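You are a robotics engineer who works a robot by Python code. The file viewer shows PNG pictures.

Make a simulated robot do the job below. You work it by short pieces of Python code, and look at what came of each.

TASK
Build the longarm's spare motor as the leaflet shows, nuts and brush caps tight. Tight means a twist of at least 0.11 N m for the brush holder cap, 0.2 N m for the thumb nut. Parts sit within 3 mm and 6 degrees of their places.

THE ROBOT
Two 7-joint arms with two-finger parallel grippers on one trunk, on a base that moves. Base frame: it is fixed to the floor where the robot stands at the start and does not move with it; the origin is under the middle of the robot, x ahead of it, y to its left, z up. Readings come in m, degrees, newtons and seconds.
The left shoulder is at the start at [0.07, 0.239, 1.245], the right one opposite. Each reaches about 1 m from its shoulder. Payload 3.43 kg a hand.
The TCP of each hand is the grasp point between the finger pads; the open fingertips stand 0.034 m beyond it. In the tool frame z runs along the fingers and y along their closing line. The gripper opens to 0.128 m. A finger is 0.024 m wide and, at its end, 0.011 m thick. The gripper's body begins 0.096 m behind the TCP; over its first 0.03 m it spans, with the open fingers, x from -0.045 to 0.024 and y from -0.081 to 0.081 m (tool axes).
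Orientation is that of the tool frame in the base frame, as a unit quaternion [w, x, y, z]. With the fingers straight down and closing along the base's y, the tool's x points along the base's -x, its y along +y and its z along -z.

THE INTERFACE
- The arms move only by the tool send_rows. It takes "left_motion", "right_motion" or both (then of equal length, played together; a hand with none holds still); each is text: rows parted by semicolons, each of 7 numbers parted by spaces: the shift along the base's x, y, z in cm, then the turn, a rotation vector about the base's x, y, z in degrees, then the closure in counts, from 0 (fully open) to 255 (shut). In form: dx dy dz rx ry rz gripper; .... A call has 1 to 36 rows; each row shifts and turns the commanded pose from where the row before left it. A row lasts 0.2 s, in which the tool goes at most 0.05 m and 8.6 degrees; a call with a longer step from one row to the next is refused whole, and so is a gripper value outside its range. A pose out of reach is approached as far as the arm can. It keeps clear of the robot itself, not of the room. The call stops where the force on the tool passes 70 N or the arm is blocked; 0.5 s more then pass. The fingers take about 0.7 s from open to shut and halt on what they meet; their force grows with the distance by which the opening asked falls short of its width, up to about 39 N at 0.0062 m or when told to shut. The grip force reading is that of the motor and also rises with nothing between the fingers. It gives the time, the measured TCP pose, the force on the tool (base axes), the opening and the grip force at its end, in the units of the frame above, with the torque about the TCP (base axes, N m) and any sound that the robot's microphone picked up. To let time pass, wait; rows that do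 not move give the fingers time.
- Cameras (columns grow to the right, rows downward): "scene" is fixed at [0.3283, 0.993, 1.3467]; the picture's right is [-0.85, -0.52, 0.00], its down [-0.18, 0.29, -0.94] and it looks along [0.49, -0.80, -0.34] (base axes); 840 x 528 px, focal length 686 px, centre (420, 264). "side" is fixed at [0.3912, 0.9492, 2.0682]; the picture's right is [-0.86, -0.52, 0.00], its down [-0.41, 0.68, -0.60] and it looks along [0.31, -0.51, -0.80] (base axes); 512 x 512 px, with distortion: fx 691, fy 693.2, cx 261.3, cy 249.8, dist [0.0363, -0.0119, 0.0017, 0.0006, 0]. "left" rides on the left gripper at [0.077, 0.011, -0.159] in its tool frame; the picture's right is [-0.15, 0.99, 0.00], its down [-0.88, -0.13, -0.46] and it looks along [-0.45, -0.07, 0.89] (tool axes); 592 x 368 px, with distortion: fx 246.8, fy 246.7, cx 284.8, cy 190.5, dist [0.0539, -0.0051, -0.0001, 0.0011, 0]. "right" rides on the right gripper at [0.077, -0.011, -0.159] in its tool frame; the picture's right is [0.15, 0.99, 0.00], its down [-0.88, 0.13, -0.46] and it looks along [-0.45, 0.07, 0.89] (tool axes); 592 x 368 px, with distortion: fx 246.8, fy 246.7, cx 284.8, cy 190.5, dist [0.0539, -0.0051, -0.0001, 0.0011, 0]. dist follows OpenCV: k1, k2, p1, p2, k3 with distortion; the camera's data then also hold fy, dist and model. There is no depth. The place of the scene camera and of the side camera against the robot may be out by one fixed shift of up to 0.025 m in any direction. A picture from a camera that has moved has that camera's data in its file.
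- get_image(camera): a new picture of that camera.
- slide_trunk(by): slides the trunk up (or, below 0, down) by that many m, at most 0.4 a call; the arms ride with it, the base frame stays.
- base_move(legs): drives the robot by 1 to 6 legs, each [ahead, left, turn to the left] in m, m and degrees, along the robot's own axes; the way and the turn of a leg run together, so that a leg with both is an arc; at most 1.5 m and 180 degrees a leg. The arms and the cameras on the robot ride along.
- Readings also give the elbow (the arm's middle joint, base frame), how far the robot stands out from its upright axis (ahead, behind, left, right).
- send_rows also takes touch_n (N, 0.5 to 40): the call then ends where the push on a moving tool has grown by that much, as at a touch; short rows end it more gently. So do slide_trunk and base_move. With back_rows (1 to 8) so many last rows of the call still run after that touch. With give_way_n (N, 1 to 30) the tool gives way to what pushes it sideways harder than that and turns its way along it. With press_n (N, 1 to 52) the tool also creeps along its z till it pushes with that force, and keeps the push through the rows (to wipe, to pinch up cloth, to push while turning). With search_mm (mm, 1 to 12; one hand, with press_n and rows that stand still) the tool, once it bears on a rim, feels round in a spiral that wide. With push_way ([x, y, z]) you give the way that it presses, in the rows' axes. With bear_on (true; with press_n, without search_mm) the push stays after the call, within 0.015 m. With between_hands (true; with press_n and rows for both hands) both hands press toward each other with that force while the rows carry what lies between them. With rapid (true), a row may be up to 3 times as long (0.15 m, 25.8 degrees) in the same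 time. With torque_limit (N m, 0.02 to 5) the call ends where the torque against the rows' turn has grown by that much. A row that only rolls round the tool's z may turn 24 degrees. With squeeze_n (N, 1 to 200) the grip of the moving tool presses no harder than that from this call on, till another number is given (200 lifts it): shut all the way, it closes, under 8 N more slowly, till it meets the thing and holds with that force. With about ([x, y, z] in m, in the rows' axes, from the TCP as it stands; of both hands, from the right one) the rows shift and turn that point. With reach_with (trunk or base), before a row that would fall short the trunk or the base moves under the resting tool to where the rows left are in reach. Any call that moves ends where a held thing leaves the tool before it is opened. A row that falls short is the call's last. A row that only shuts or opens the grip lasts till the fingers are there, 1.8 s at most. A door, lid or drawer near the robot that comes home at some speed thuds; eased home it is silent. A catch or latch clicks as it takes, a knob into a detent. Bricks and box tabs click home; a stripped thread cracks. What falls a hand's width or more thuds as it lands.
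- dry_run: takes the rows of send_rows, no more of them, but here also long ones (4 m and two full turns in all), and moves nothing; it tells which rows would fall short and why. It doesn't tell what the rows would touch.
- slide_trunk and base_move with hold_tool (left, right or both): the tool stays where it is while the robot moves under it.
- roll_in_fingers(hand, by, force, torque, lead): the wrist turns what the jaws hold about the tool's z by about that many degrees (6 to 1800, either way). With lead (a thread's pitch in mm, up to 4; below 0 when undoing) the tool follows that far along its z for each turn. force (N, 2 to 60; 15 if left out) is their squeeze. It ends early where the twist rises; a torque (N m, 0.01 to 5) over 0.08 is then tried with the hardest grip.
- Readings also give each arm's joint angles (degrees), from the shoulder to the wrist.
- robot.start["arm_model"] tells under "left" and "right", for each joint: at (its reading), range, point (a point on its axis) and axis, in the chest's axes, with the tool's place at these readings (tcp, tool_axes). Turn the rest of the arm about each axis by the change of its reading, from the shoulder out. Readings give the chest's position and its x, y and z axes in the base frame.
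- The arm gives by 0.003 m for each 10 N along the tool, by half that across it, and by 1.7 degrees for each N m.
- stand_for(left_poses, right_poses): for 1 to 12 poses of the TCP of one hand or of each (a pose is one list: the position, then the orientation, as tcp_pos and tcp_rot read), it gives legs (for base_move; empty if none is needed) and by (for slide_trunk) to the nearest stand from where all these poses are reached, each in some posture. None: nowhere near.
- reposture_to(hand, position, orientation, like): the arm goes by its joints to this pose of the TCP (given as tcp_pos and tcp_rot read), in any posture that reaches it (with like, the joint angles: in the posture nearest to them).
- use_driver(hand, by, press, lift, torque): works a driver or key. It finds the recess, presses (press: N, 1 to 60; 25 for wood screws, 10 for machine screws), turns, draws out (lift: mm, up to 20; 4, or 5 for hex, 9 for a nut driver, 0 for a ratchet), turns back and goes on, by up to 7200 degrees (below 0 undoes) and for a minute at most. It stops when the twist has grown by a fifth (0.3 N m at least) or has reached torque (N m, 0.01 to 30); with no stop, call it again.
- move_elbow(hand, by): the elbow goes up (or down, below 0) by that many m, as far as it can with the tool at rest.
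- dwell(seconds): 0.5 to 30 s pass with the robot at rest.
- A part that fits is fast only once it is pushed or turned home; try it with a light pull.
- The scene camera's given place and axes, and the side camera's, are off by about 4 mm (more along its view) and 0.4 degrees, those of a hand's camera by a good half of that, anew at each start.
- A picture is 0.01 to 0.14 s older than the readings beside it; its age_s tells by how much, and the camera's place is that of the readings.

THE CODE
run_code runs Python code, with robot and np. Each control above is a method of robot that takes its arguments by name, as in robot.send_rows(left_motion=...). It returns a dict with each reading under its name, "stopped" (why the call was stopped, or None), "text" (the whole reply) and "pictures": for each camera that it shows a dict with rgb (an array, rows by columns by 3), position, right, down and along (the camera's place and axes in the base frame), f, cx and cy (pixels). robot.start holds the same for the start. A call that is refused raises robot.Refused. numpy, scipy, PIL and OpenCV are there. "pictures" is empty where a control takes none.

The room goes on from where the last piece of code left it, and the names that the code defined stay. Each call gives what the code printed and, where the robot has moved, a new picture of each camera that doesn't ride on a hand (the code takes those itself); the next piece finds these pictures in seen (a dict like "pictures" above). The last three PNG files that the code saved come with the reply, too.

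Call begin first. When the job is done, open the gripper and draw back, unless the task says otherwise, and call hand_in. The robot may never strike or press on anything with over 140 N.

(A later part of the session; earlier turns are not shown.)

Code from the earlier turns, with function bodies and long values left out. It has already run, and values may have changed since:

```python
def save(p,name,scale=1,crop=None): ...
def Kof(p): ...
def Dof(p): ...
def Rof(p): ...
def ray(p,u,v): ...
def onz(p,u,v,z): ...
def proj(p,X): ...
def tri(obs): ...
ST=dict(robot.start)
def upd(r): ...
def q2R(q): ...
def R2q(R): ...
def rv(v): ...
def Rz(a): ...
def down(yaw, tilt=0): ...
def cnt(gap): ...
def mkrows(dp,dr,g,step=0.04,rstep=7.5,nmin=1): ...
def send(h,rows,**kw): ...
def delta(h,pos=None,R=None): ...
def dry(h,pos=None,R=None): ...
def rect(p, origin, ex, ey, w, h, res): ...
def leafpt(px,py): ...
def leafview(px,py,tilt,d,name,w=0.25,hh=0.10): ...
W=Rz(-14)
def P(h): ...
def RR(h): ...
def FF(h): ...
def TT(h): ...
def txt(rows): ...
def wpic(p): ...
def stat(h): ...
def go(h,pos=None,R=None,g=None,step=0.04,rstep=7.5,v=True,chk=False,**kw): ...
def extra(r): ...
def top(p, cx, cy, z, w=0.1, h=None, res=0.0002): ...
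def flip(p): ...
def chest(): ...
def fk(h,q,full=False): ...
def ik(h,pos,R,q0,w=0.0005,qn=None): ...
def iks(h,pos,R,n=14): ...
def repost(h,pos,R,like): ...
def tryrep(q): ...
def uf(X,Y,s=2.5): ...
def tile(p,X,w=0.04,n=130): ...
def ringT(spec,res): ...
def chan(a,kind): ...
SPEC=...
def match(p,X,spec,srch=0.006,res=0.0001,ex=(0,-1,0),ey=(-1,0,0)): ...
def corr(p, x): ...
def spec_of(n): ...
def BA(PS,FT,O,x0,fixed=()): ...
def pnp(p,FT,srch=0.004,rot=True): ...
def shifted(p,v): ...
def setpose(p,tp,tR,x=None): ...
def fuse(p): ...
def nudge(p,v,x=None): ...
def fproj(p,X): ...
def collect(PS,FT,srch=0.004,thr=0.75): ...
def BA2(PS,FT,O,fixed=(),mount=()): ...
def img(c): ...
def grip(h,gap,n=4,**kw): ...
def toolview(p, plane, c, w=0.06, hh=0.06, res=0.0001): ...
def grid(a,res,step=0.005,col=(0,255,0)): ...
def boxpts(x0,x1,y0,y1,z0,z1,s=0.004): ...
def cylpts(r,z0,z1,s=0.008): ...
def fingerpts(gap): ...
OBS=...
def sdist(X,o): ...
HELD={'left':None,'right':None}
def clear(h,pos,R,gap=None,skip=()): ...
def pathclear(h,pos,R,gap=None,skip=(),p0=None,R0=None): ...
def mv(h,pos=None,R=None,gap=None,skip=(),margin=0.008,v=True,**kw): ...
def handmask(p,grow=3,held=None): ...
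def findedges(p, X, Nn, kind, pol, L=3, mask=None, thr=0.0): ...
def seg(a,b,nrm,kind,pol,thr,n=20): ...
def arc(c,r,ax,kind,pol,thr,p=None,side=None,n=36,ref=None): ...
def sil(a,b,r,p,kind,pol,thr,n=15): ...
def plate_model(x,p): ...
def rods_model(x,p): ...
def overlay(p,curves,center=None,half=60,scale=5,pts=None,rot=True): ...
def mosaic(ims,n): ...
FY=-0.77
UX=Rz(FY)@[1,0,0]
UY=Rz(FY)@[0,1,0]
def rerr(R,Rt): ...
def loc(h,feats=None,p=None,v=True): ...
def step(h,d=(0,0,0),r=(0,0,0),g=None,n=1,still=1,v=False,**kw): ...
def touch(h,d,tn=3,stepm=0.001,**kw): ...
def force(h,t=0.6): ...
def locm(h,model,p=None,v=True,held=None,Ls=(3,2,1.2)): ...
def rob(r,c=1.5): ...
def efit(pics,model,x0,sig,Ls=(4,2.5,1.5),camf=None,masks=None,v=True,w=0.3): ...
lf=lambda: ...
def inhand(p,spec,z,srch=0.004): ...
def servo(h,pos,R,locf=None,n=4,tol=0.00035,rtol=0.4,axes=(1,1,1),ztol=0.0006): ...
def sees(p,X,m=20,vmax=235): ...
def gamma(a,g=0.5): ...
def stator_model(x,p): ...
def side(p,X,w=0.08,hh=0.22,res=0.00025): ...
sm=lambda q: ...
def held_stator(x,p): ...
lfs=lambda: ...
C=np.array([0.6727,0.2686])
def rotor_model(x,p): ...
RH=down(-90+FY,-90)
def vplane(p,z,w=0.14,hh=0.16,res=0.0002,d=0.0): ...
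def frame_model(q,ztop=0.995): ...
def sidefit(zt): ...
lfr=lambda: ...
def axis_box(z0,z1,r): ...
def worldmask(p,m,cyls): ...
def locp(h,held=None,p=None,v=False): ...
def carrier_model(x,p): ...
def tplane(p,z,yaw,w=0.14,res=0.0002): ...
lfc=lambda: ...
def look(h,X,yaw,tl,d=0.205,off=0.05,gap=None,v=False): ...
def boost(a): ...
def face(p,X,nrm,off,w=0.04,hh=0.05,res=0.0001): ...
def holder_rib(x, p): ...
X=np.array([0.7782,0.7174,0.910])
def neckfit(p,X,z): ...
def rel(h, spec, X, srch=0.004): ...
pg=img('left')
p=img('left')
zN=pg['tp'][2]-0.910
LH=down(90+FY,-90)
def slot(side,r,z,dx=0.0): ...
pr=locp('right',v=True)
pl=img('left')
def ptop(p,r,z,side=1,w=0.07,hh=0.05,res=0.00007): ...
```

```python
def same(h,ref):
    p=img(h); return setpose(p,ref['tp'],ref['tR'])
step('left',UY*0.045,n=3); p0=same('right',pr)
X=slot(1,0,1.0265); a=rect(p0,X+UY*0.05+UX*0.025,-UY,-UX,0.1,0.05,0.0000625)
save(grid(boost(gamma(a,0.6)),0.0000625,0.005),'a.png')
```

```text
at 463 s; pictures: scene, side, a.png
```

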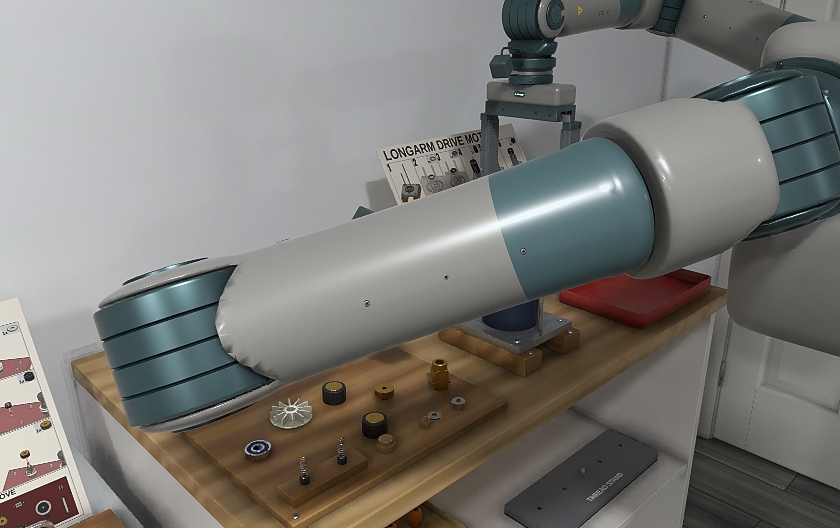

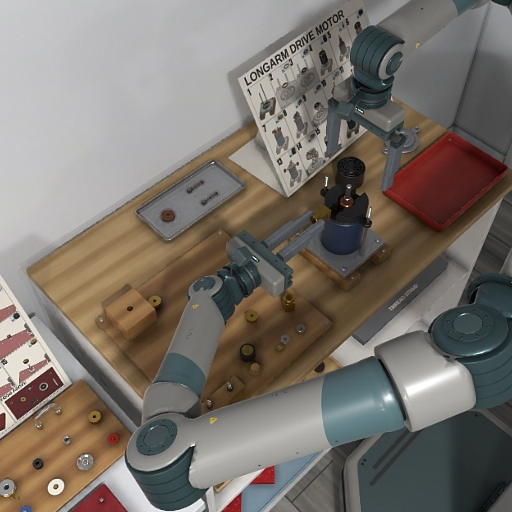

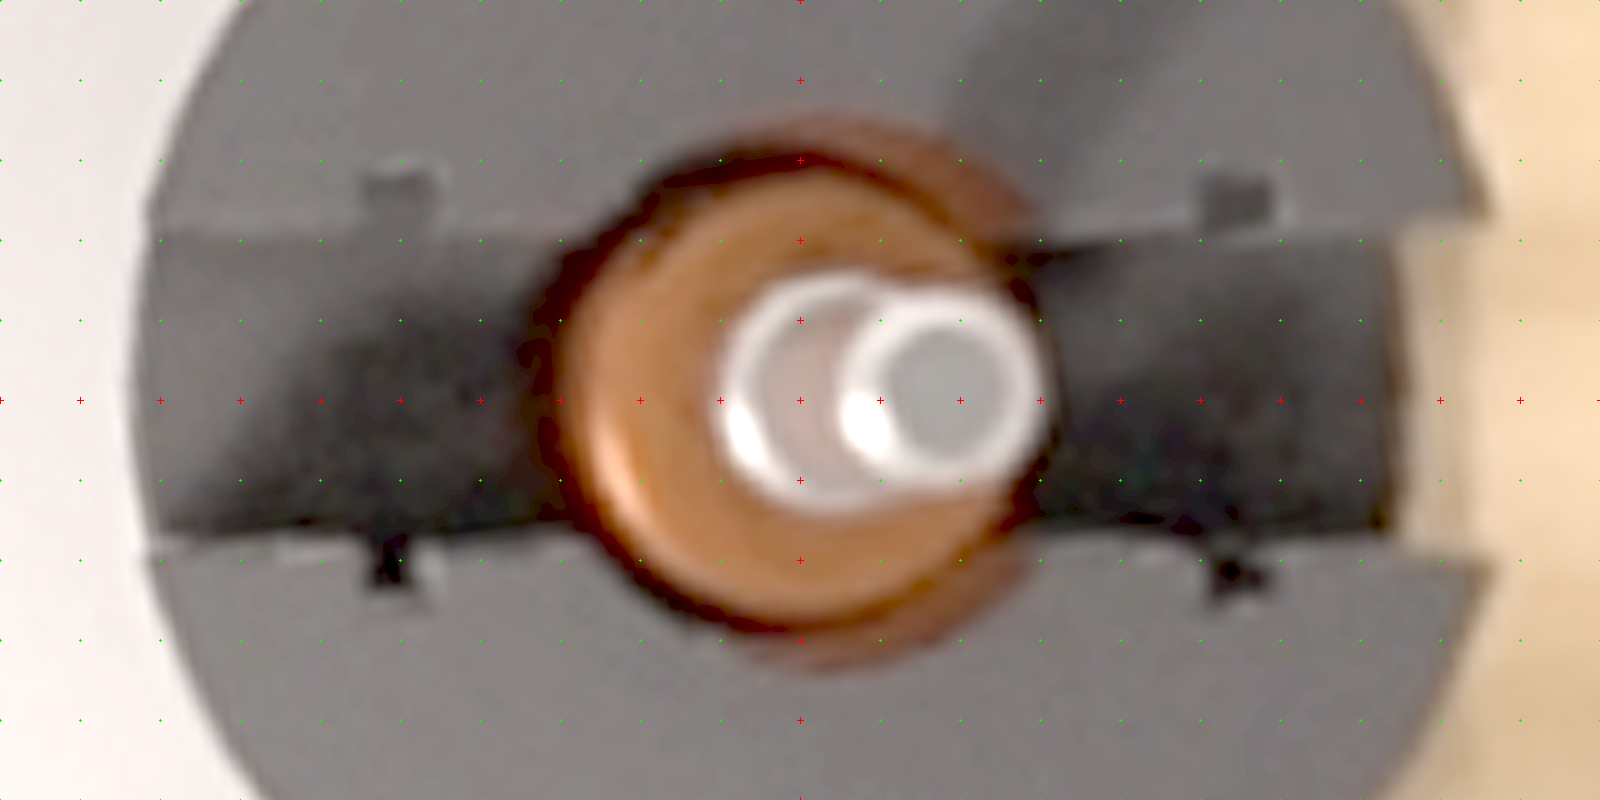

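```python
def holder_top(side,z):
    def m(x,q):
        R=Rz(x[2]); o=R@UY*side; t=R@UX; c=slot(side,x[0],z,x[1]); out=[]
        for s in(1,-1):
            out.append(seg(c+t*s*x[3]+o*0.004,c+t*s*x[3]+o*0.013,t*s,'brass',1,0.03,8)); out.append(seg(c+t*s*x[3]-o*0.004,c+t*s*x[3]-o*0.009,t*s,'brass',1,0.03,5))
            for s2 in(1,-1): out.append(seg(c+t*s*0.0108+o*s2*x[4],c+t*s*0.0122+o*s2*x[4],o*s2,'brass',1,0.02,4))
        return out
    return m
def holder_meas(h,hv,ref,side,r0):
    q=same(hv,ref); z=P(h)[2]+0.010; m=holder_top(side,z)
    x=efit([q],m,[r0,0.0005,0,.0102,.0022],[.002,.002,2,.0005,.0005],Ls=(2,1.5,1.2),v=False); return q,x,m
step('left',-UY*0.0446+UX*0.00125+[0,0,-0.003],rerr(RR('left'),LH)*0.8,n=3,still=2,v=True)
for i in range(5):
    q,x,m=holder_meas('left','right',pr,1,0.0251); e=np.array([0.0251-x[0],0.00085-x[1]]); print(x,e*1000,rerr(RR('left'),LH).round(2))
    if np.abs(e).max()<0.00022: break
    step('left',(UY*e[0]+UX*e[1])*0.8,[0,0,-x[2]*0.5 if abs(x[2])>0.6 else 0],still=2)
save(overlay(q,m(x,q),slot(1,0.025,1.05),35,12),'a.png'); stat('left')
```

```text
left t 464.1 pos [0.6756 0.3472 1.0408] z [-0.006 -1.    -0.   ] y [-1.     0.006 -0.002] F [ 0.  -0.2 -1.3] T [ 0.04 -0.   -0.02] gap 0.0199 gf 26.7 stop None
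[0.0252 0.0021 0.3015 0.0101 0.0022] [-0.0816 -1.2958] [-0.01  0.11 -0.41]
[0.0248 0.0018 0.3816 0.0102 0.002 ] [ 0.2943 -0.955 ] [-0.01  0.11 -0.18]
[0.025  0.0008 0.5208 0.0101 0.0021] [0.0518 0.0111] [ 0.09  0.24 -0.41]
left t 465.4 pos [0.6748 0.3473 1.0406] z [-0.006 -1.     0.001] y [-1.     0.006 -0.004] F [-0.5 -0.2 -0.4] T [0.06 0.   0.01] gap 0.0199 gf 27.0 stop None
at 465 s; pictures: scene, side, a.png
```

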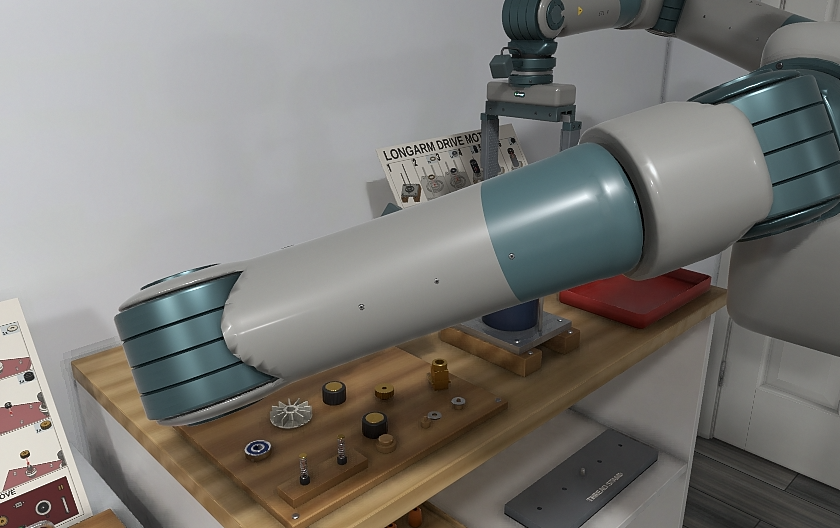

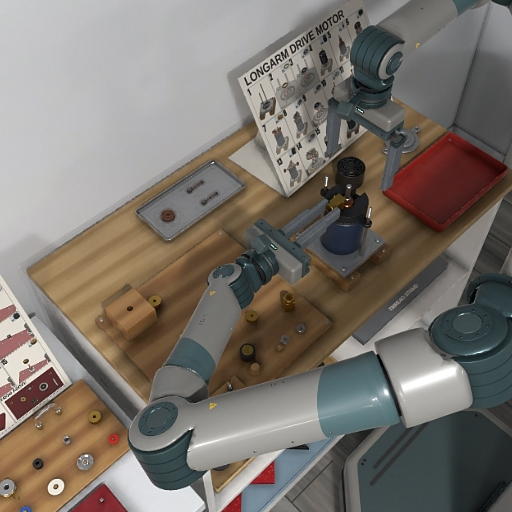

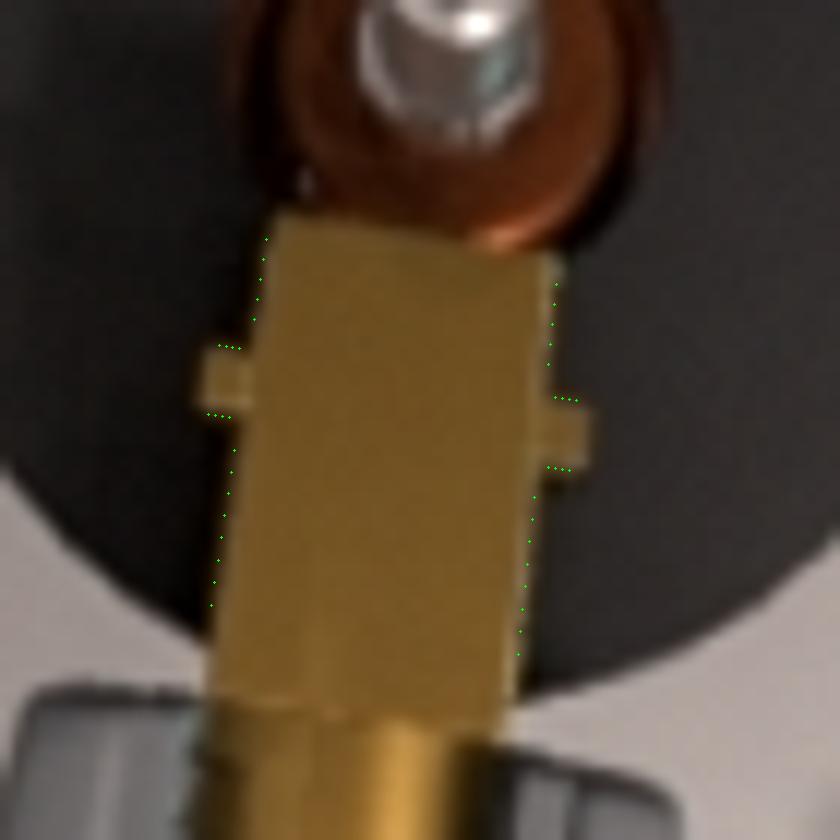

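```python
step('left',[0,0,0],[0,0.1,-0.3],still=1)
touch('left',[0,0,-0.011],3,0.0005); print(force('left'))
q,x,m=holder_meas('left','right',pr,1,0.0251); print(x)
if not ST['stopped'] and P('left')[2]<1.032:
    touch('left',[0,0,-0.018],4,0.0006); print(force('left'))
    q,x,m=holder_meas('left','right',pr,1,0.0251); print(x)
pl=img('left'); print(pl['tp'])
save(np.hstack([overlay(q,m(x,q),slot(1,0.025,1.03),35,10),overlay(pl,[],slot(1,0.03,1.02),50,7,rot=False)]),'a.png')
```

```text
left t 470.8 pos [0.6746 0.3468 1.0312] z [-0.014 -1.    -0.   ] y [-1.     0.014 -0.002] F [-0.  -0.3 -1.1] T [0.05 0.05 0.  ] gap 0.0199 gf 27.4 stop None
(array([-0.2427, -0.2666, -1.1   ]), array([ 0.0485,  0.0121, -0.01  ]))
[ 0.0249 -0.0002 -0.0547  0.0101  0.0021]
   >> stopped in row 28 (left hand): the force on the tool changed by as much as was asked; the commanded pose now lies on the row's line, as far along as the tool got
left t 477.6 pos [0.6748 0.3481 1.0157] z [-0.015 -1.     0.003] y [-1.     0.015 -0.001] F [-0.2 -0.5  0.4] T [-0.03 -0.02 -0.08] gap 0.0199 gf 26.7 stop stopped in row 28 (left hand): the force on the tool changed by as much as was asked; the commanded pose now lies on the row's line, as far along as the tool got
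(array([-0.0242,  0.097 ,  0.4   ]), array([-0.0243, -0.0267, -0.03  ]))
[ 0.0248  0.0004 -0.2766  0.0098  0.0019]
[0.6744 0.3476 1.0156]
at 478 s; pictures: scene, side, a.png
```

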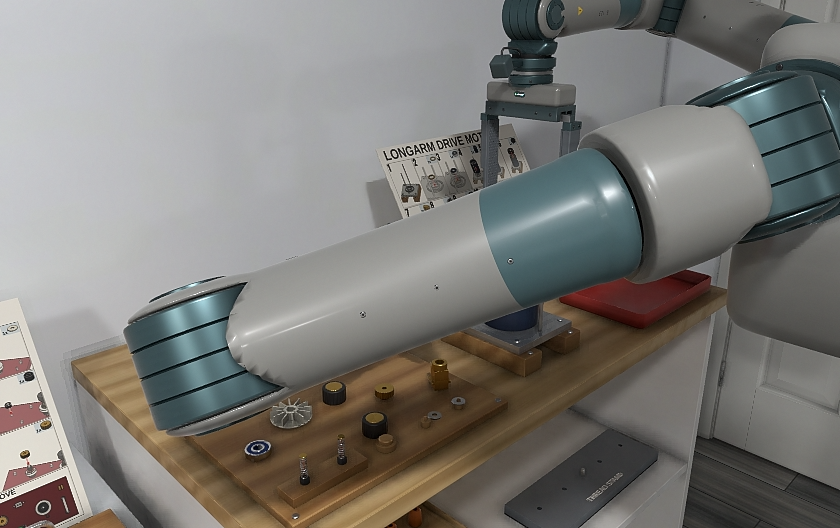

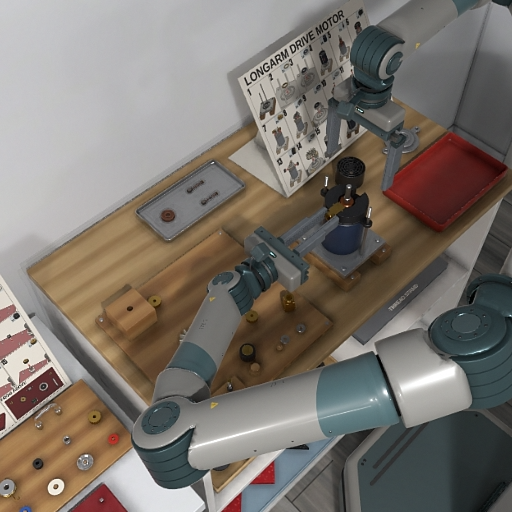

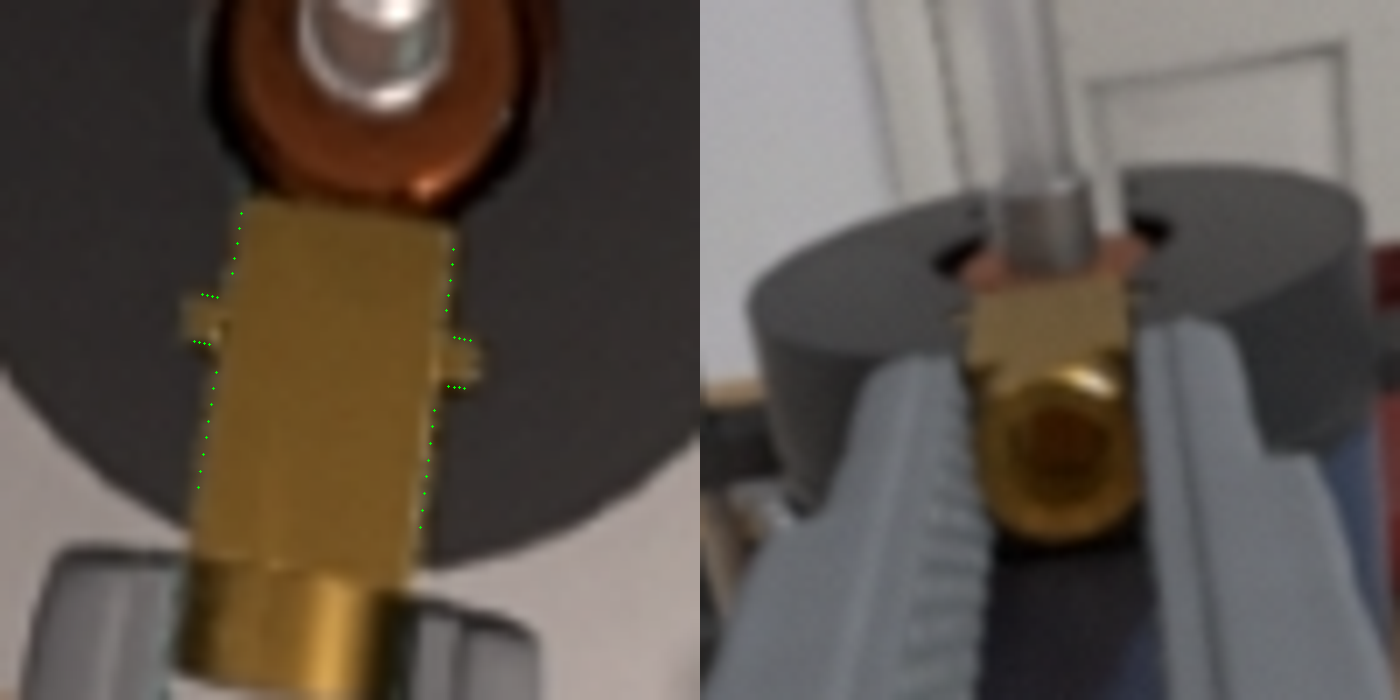

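```python
grip('left',0.032,n=4); HELD['left']=None; step('left',UY*0.04,n=4,v=True)
q=same('right',pr); pl=img('left'); NL0=pl
save(np.hstack([overlay(q,[],slot(1,0.025,1.03),35,10),overlay(pl,[],slot(1,0.04,1.02),50,7,rot=False)]),'a.png')
OBS['neckL']=('c',*slot(1,0.044,0)[:2],0.0105,1.027)
mv('left',[0.68,0.55,1.10],LH,v=False); mv('left',[0.70,0.76,1.15],down(70,-10),v=False)
X=np.array([0.6446,0.4586,0.910])
mv('right',[0.66,0.44,1.125],down(-28.5),gap=0.03,v=False); mv('right',[X[0],X[1],0.956],down(-28.5),v=False); print(ST['right_joint angles'])
p=servo('right',[X[0],X[1],0.949],down(-28.5),lambda:rel('right','neck',X))
save(grid(boost(toolview(p,'z',[0,0,0.039+0.02],0.06,0.06)),0.0001),'b.png')
```

```text
left t 480.6 pos [0.6731 0.3868 1.016 ] z [-0.016 -1.     0.004] y [-1.     0.016 -0.001] F [-0.2 -0.4 -0.3] T [ 0.01  0.01 -0.01] gap 0.0318 gf 0.1 stop None
[91.7, -7.3, -99.8, 95.7, -89.6, 80.0, -48.4]
 servo 0 err mm [ 0.98  0.51 -8.5 ] deg [0.2  0.09 0.15]
 servo 4 err mm [-0.31 -0.58 -0.18] deg [ 0.18 -0.02  0.16]
at 493 s; pictures: scene, side, a.png, b.png
```

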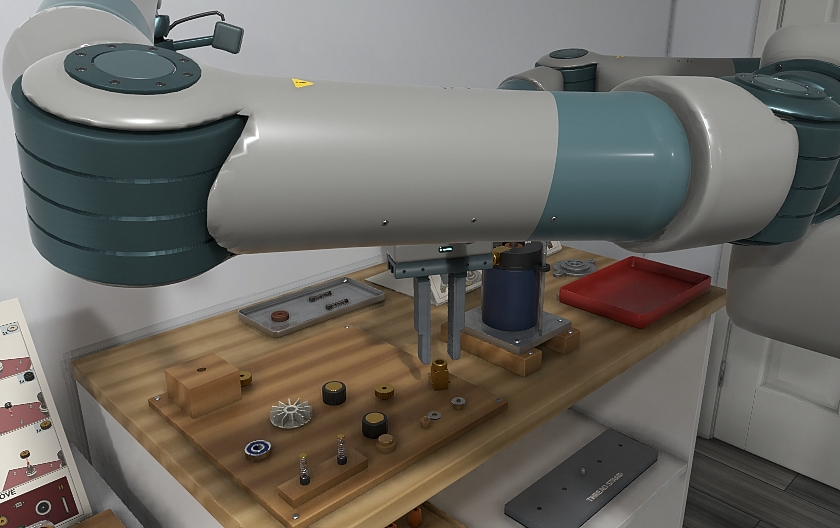

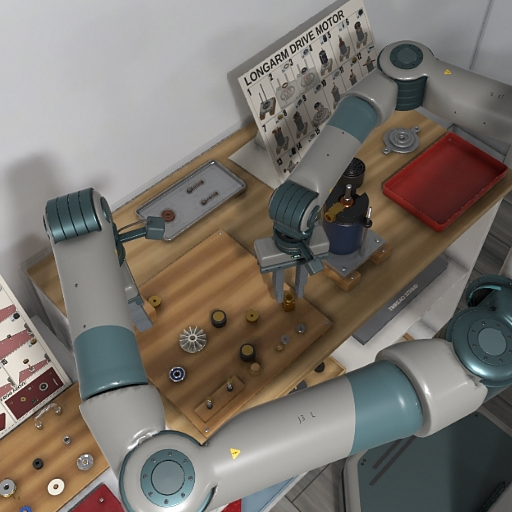

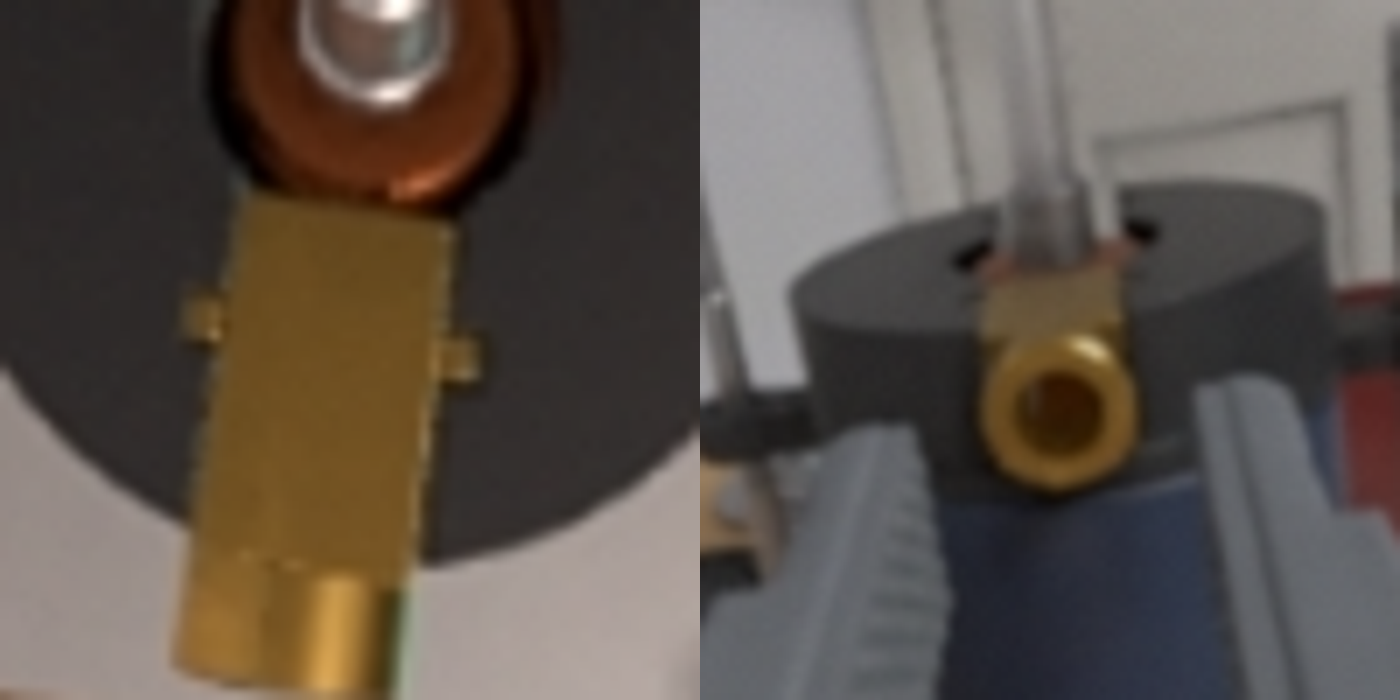

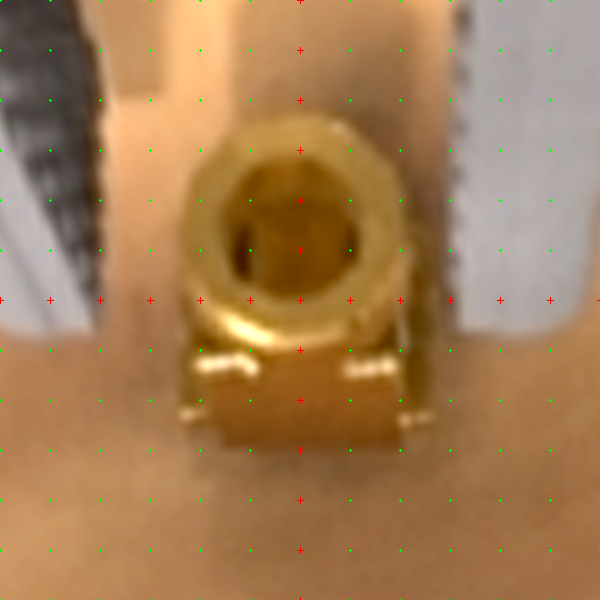

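```python
RG=down(-29.6)
step('right',[-0.0002,-0.0003,0],[0,0,-1.0],still=1)
touch('right',[0,0,0.9355-p['tp'][2]],4,0.001)
p=servo('right',[X[0],X[1],0.9355],RG,lambda:rel('right','neck',X),n=2,tol=0.0005,ztol=0.0008)
grip('right',0,n=6,squeeze_n=30); stat('right'); pg=img('right'); print(pg['tp'],rerr(pg['tR'],RG))
step('right',[0,0,0.06],n=8,v=True); OBS.pop('holderR')
p=img('right'); zN=pg['tp'][2]-0.910; oh=inhand(p,SPEC['neck'],zN)
save(np.hstack([grid(boost(toolview(p,'z',[0,0,z],0.05,0.06)),0.0001) for z in(zN,zN+0.038)]),'a.png')
```

```text
right t 496.7 pos [0.6457 0.4584 0.9337] z [-0.002  0.    -1.   ] y [ 0.493  0.87  -0.001] F [ 0.7  0.4 -0.1] T [-0.01 -0.01 -0.01] gap 0.0302 gf 0.1 stop None
 servo 0 err mm [0.22 0.4  1.02] deg [ 0.01 -0.2  -0.05]
 servo 1 err mm [0.   0.07 0.02] deg [-0.03 -0.26 -0.06]
right t 499.3 pos [0.6453 0.4585 0.9354] z [-0.001  0.004 -1.   ] y [0.493 0.87  0.003] F [-0.5  0.7  0. ] T [ 0.   -0.01 -0.02] gap 0.0197 gf 27.3 stop None
[0.6443 0.4582 0.9349] [-0.2302 -0.1138 -0.1173]
right t 501.4 pos [0.6457 0.4586 0.9953] z [-0.001  0.004 -1.   ] y [0.493 0.87  0.003] F [ 0.2 -0.7 -0.6] T [ 0.    0.   -0.01] gap 0.0197 gf 27.1 stop None
in hand [ 0.4   0.3  24.87] 0.79
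at 501 s; pictures: scene, side, a.png
```

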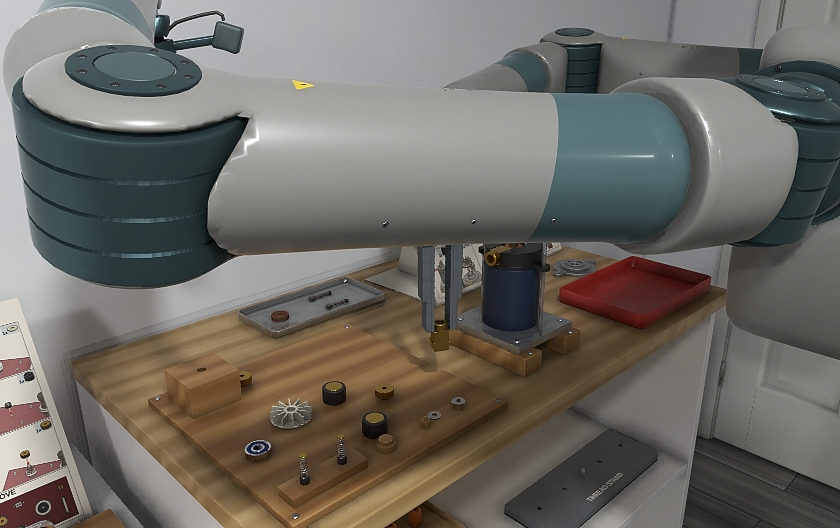

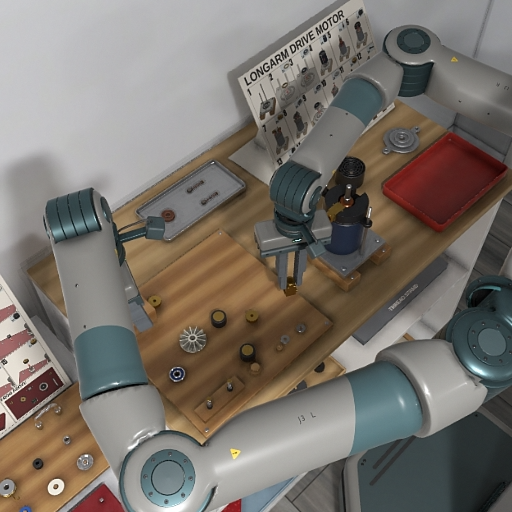

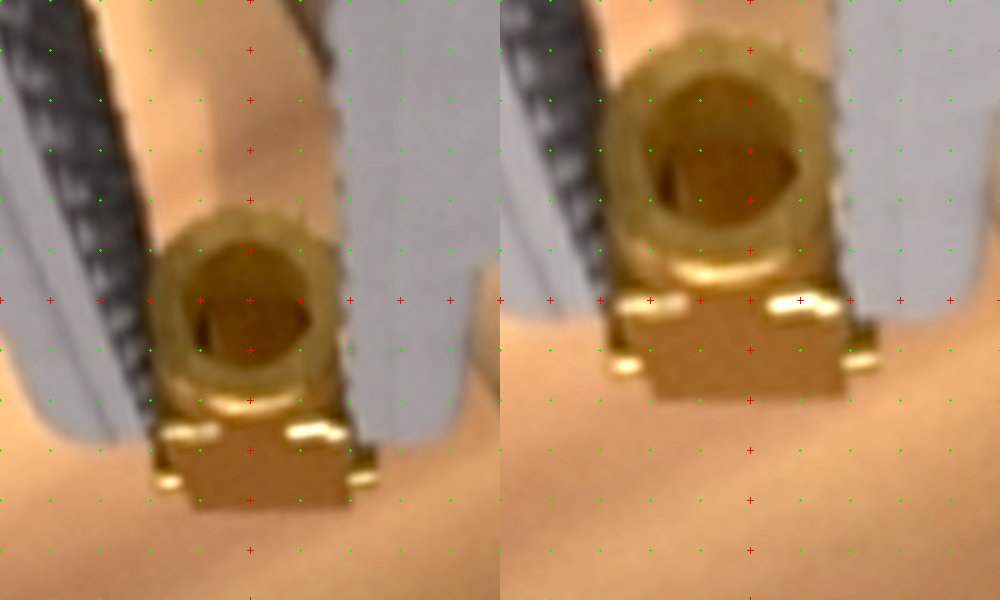

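```python
HELD['right']=boxpts(-.009,.011,-.013,.013,.024,.063)
mv('right',[0.645,0.44,1.16],down(-45),v=False); mv('right',[0.67,0.13,1.16],down(-90),v=False); mv('right',[0.671,0.11,1.10],down(-90,-55),v=False); mv('right',slot(-1,0.13,1.05),RH); print(ST['right_joint angles'])
mv('left',[0.68,0.45,1.15],down(90+FY),gap=0.1,v=False); mv('left',[C[0]+0.011,C[1]+0.045,1.115],down(90+FY),v=False)
pr=locp('left',v=True)
X=slot(1,0,1.0265); a=rect(pr,X+UY*0.05+UX*0.025,-UY,-UX,0.1,0.05,0.0000625)
save(grid(boost(gamma(a,0.6)),0.0000625,0.005),'a.png')
```

```text
right t 509.1 pos [0.6698 0.1382 1.0502] z [ 0.015  1.    -0.006] y [ 1.    -0.015 -0.004] F [ 0.6 -0.9 -0.6] T [-0.05 -0.    0.01] gap 0.02 gf 26.2 stop None
[44.2, 63.4, -63.8, 116.1, -17.7, 40.0, -98.5]
locp corr [-0.3  1.1 -0.3] [ 0.08  0.01 -0.03] tp [0.6829 0.3141 1.1164]
at 513 s; pictures: scene, side, a.png
```

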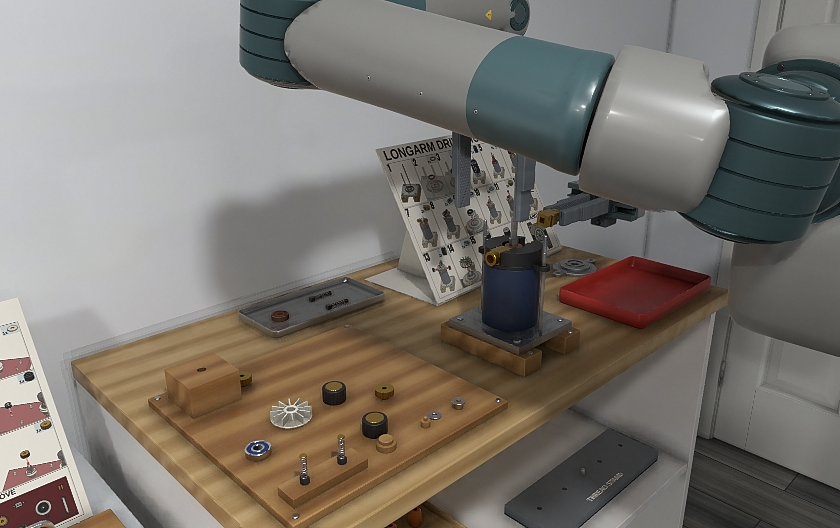

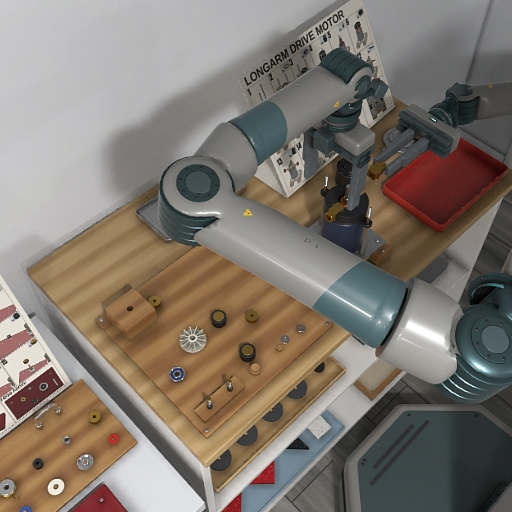

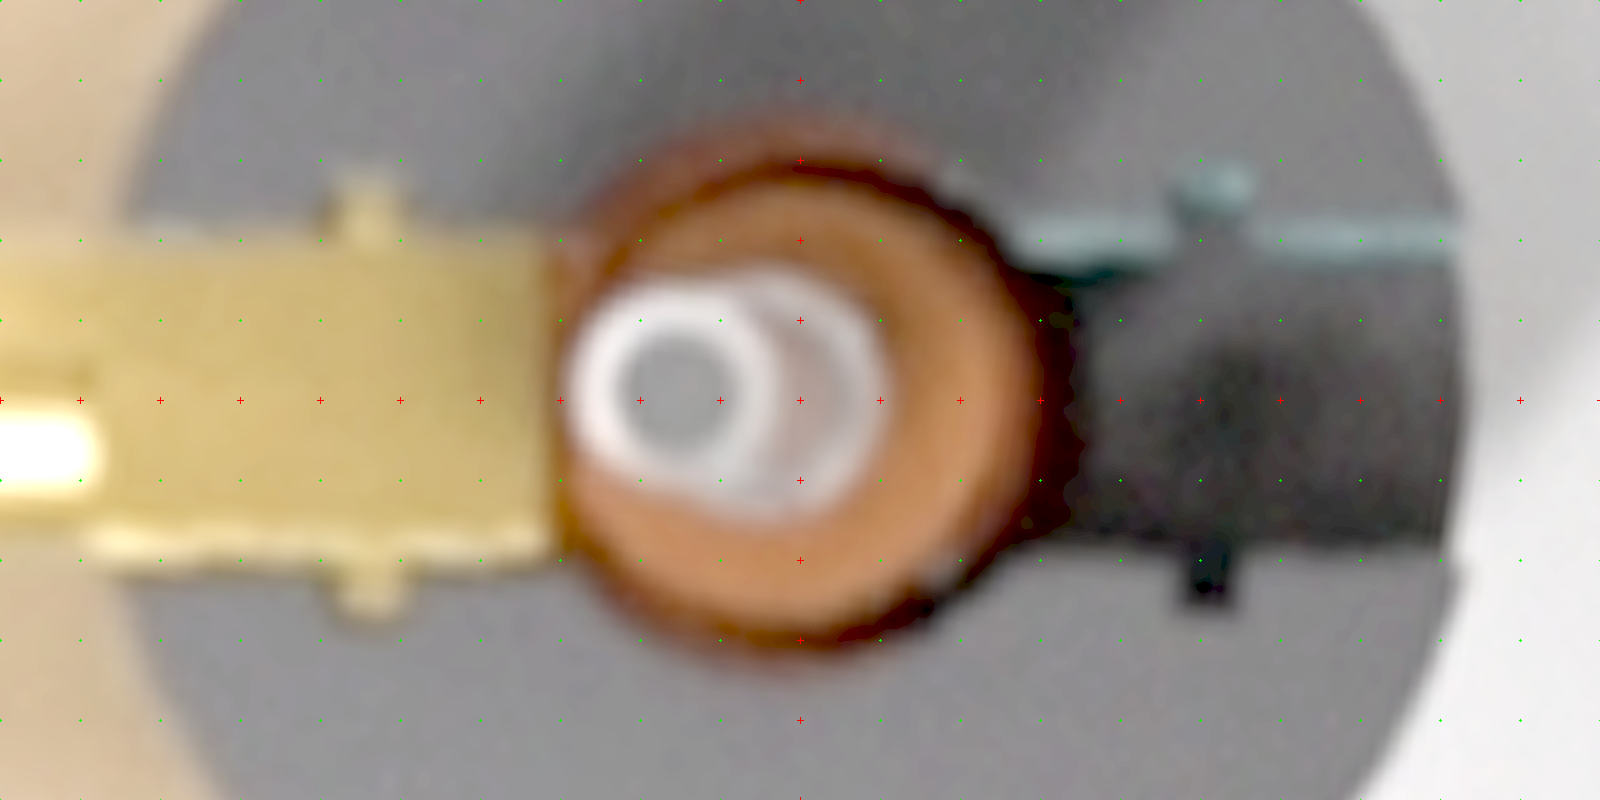

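```python
mv('right',slot(-1,0.0789,1.0415,0.0005),RH,margin=0.002)
for i in range(6):
    q,x,m=holder_meas('right','left',pr,-1,0.0257); e=np.array([0.0257-x[0],0.0007-x[1]]); print(x,e*1000,rerr(RR('right'),RH).round(2))
    if np.abs(e).max()<0.00022 and abs(x[2])<0.7: break
    step('right',(-UY*e[0]+UX*e[1])*0.8,[0,0,-x[2]*0.5 if abs(x[2])>0.6 else 0],still=2)
save(overlay(q,m(x,q),slot(-1,0.025,1.05),35,12),'a.png'); stat('right')
```

```text
right t 515.3 pos [0.6725 0.1906 1.0388] z [0.016 1.    0.001] y [ 1.    -0.016  0.004] F [ 0.4  0.2 -1. ] T [-0.03  0.01 -0.01] gap 0.02 gf 26.3 stop None
[ 0.0257 -0.0005  0.1765  0.01    0.0022] [-0.0039  1.1719] [-0.03  0.23  0.16]
[ 0.0255 -0.      0.5853  0.0101  0.0022] [0.2436 0.7185] [0.04 0.18 0.11]
[0.0257 0.0009 0.5618 0.0102 0.0022] [ 0.0038 -0.2388] [-0.01  0.11  0.05]
[0.0257 0.001  0.3917 0.0102 0.0022] [ 0.0036 -0.3236] [-0.01  0.11 -0.18]
[0.0257 0.0011 0.294  0.0102 0.0022] [ 0.0029 -0.3646] [-0.    0.    0.16]
[ 0.0257 -0.0004 -0.1479  0.0099  0.0022] [-0.0003  1.0765] [-0.01  0.11  0.18]
right t 519.5 pos [0.6731 0.1915 1.0409] z [0.015 1.    0.001] y [ 1.    -0.015  0.001] F [ 0.1  0.  -1. ] T [-0.04  0.01  0.01] gap 0.02 gf 26.7 stop None
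at 520 s; pictures: scene, side, a.png
```

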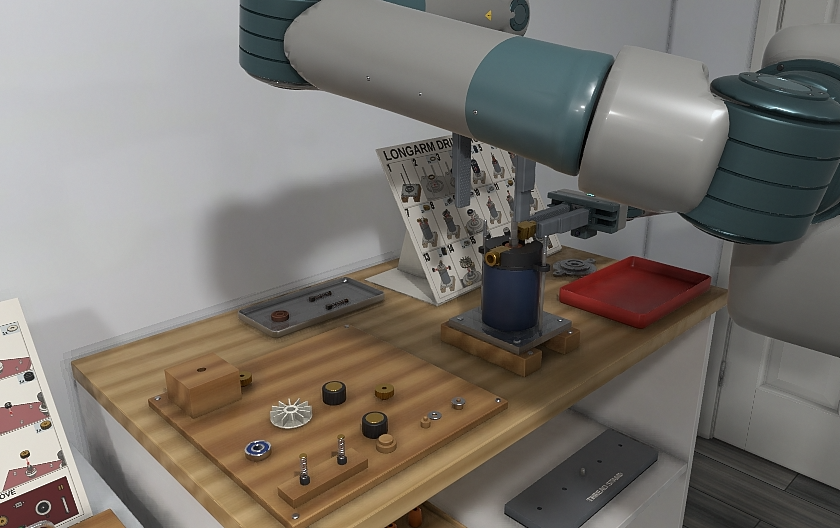

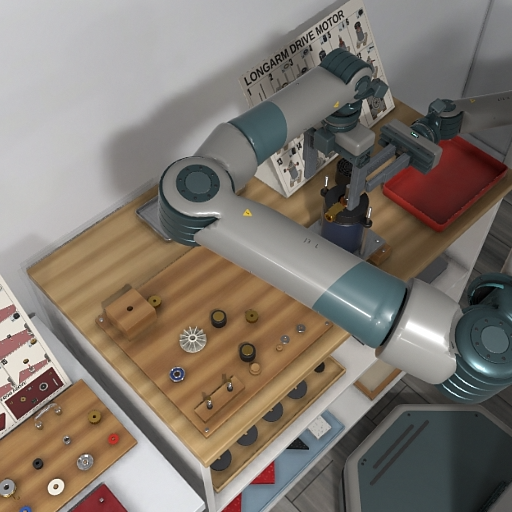

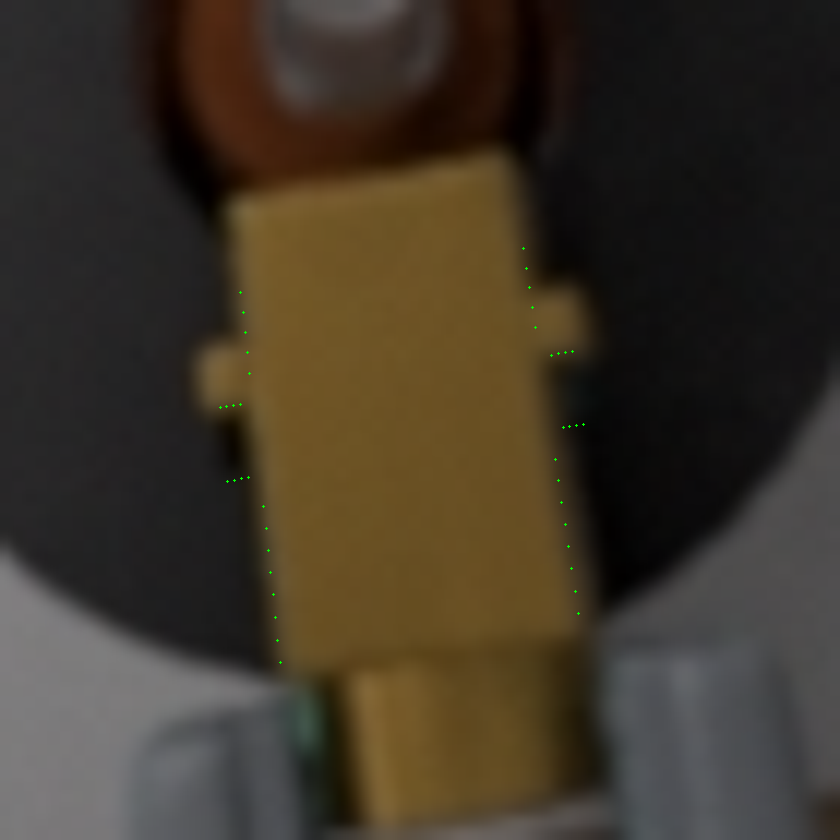

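```python
step('right',-UY*0.004,n=2,still=2)
for i in range(6):
    q,x,m=holder_meas('right','left',pr,-1,0.0257); e=np.array([0.0257-x[0],0.0007-x[1]]); print(x,e*1000,rerr(RR('right'),RH).round(2))
    if (np.abs(e).max()<0.00025 and abs(x[2])<0.7) or i==5: break
    step('right',(-UY*e[0]+UX*e[1])*0.6,[0,0,-x[2]*0.5 if abs(x[2])>0.6 else 0],still=2)
save(overlay(q,m(x,q),slot(-1,0.025,1.05),35,12),'a.png'); stat('right')
```

```text
[0.0254 0.0009 0.2088 0.0101 0.002 ] [ 0.317  -0.1637] [-0.01  0.11  0.05]
[0.0254 0.0008 0.0464 0.0101 0.002 ] [ 0.3357 -0.1038] [-0.08  0.16 -0.  ]
[0.0253 0.0008 0.1187 0.0101 0.002 ] [ 0.3502 -0.1318] [-0.01  0.11  0.05]
[0.0262 0.0006 0.0092 0.0101 0.002 ] [-0.5102  0.0602] [-0.01  0.11  0.05]
[0.0254 0.001  0.2494 0.0101 0.002 ] [ 0.3046 -0.316 ] [-0.03  0.23  0.16]
[0.0254 0.0007 0.0221 0.0101 0.002 ] [0.3198 0.0054] [0.05 0.06 0.23]
right t 524.0 pos [0.673  0.1872 1.0411] z [ 0.017  1.    -0.001] y [ 1.    -0.017  0.001] F [-0.7 -0.2 -0.7] T [-0.01  0.01  0.01] gap 0.02 gf 26.4 stop None
at 524 s; pictures: scene, side, a.png
```

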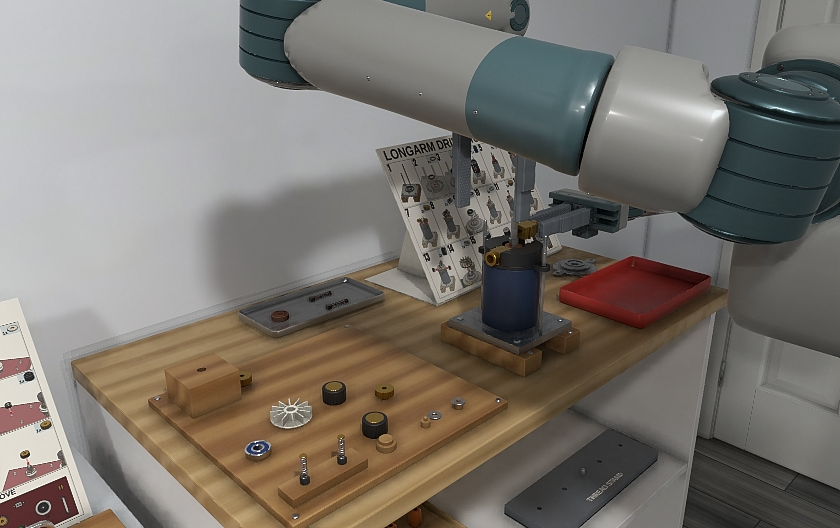

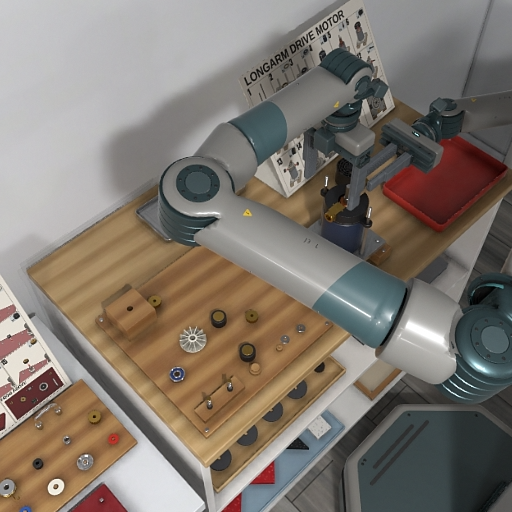

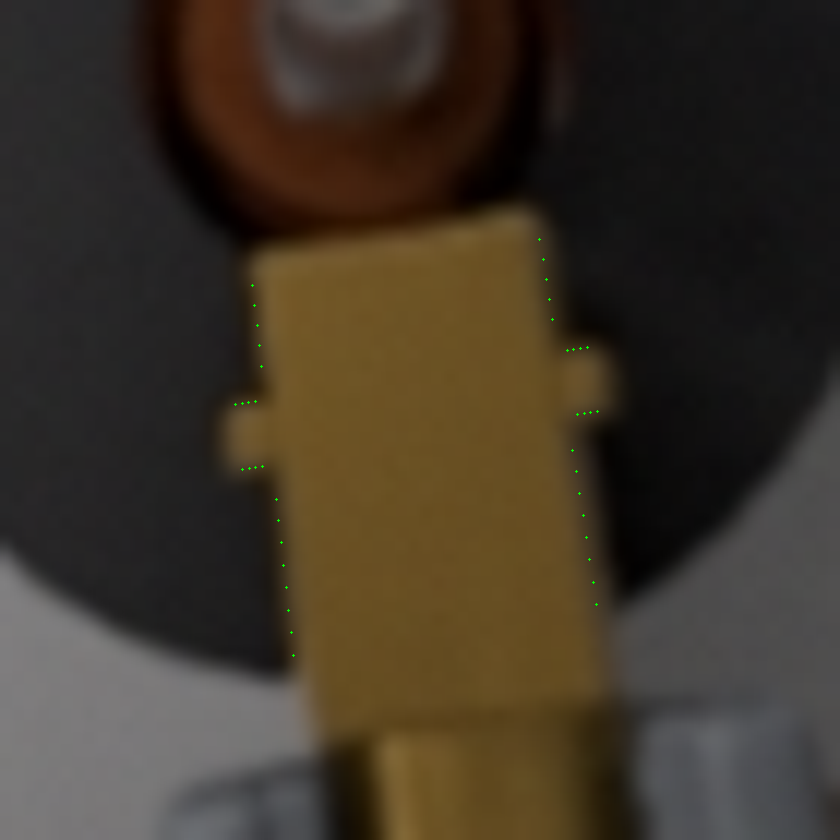

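```python
touch('right',[0,0,-0.012],3,0.0005); s1=ST['stopped']; print(force('right'))
q,x,m=holder_meas('right','left',pr,-1,0.0257); print(x)
if not s1 and P('right')[2]<1.033:
    touch('right',[0,0,-0.018],4,0.0006); print(force('right'))
    q,x,m=holder_meas('right','left',pr,-1,0.0257); print(x)
pl=img('right'); print(pl['tp'])
save(np.hstack([overlay(q,m(x,q),slot(-1,0.025,1.03),35,10),overlay(pl,[],slot(-1,0.03,1.02),50,7,rot=False)]),'a.png')
```

```text
>> stopped in row 18 (right hand): the force on the tool changed by as much as was asked; the commanded pose now lies on the row's line, as far along as the tool got
right t 528.1 pos [0.6748 0.1874 1.0352] z [0.012 1.    0.006] y [ 1.    -0.012  0.001] F [-0.5  0.5 -0.8] T [0.05 0.   0.01] gap 0.02 gf 26.3 stop stopped in row 18 (right hand): the force on the tool changed by as much as was asked; the commanded pose now lies on the row's line, as far along as the tool got
(array([-0.0728, -0.1212, -0.1   ]), array([-0.0194, -0.0048,  0.    ]))
[0.0261 0.0007 0.0988 0.0102 0.0021]
[0.6741 0.1868 1.0351]
at 529 s; pictures: scene, side, a.png
```

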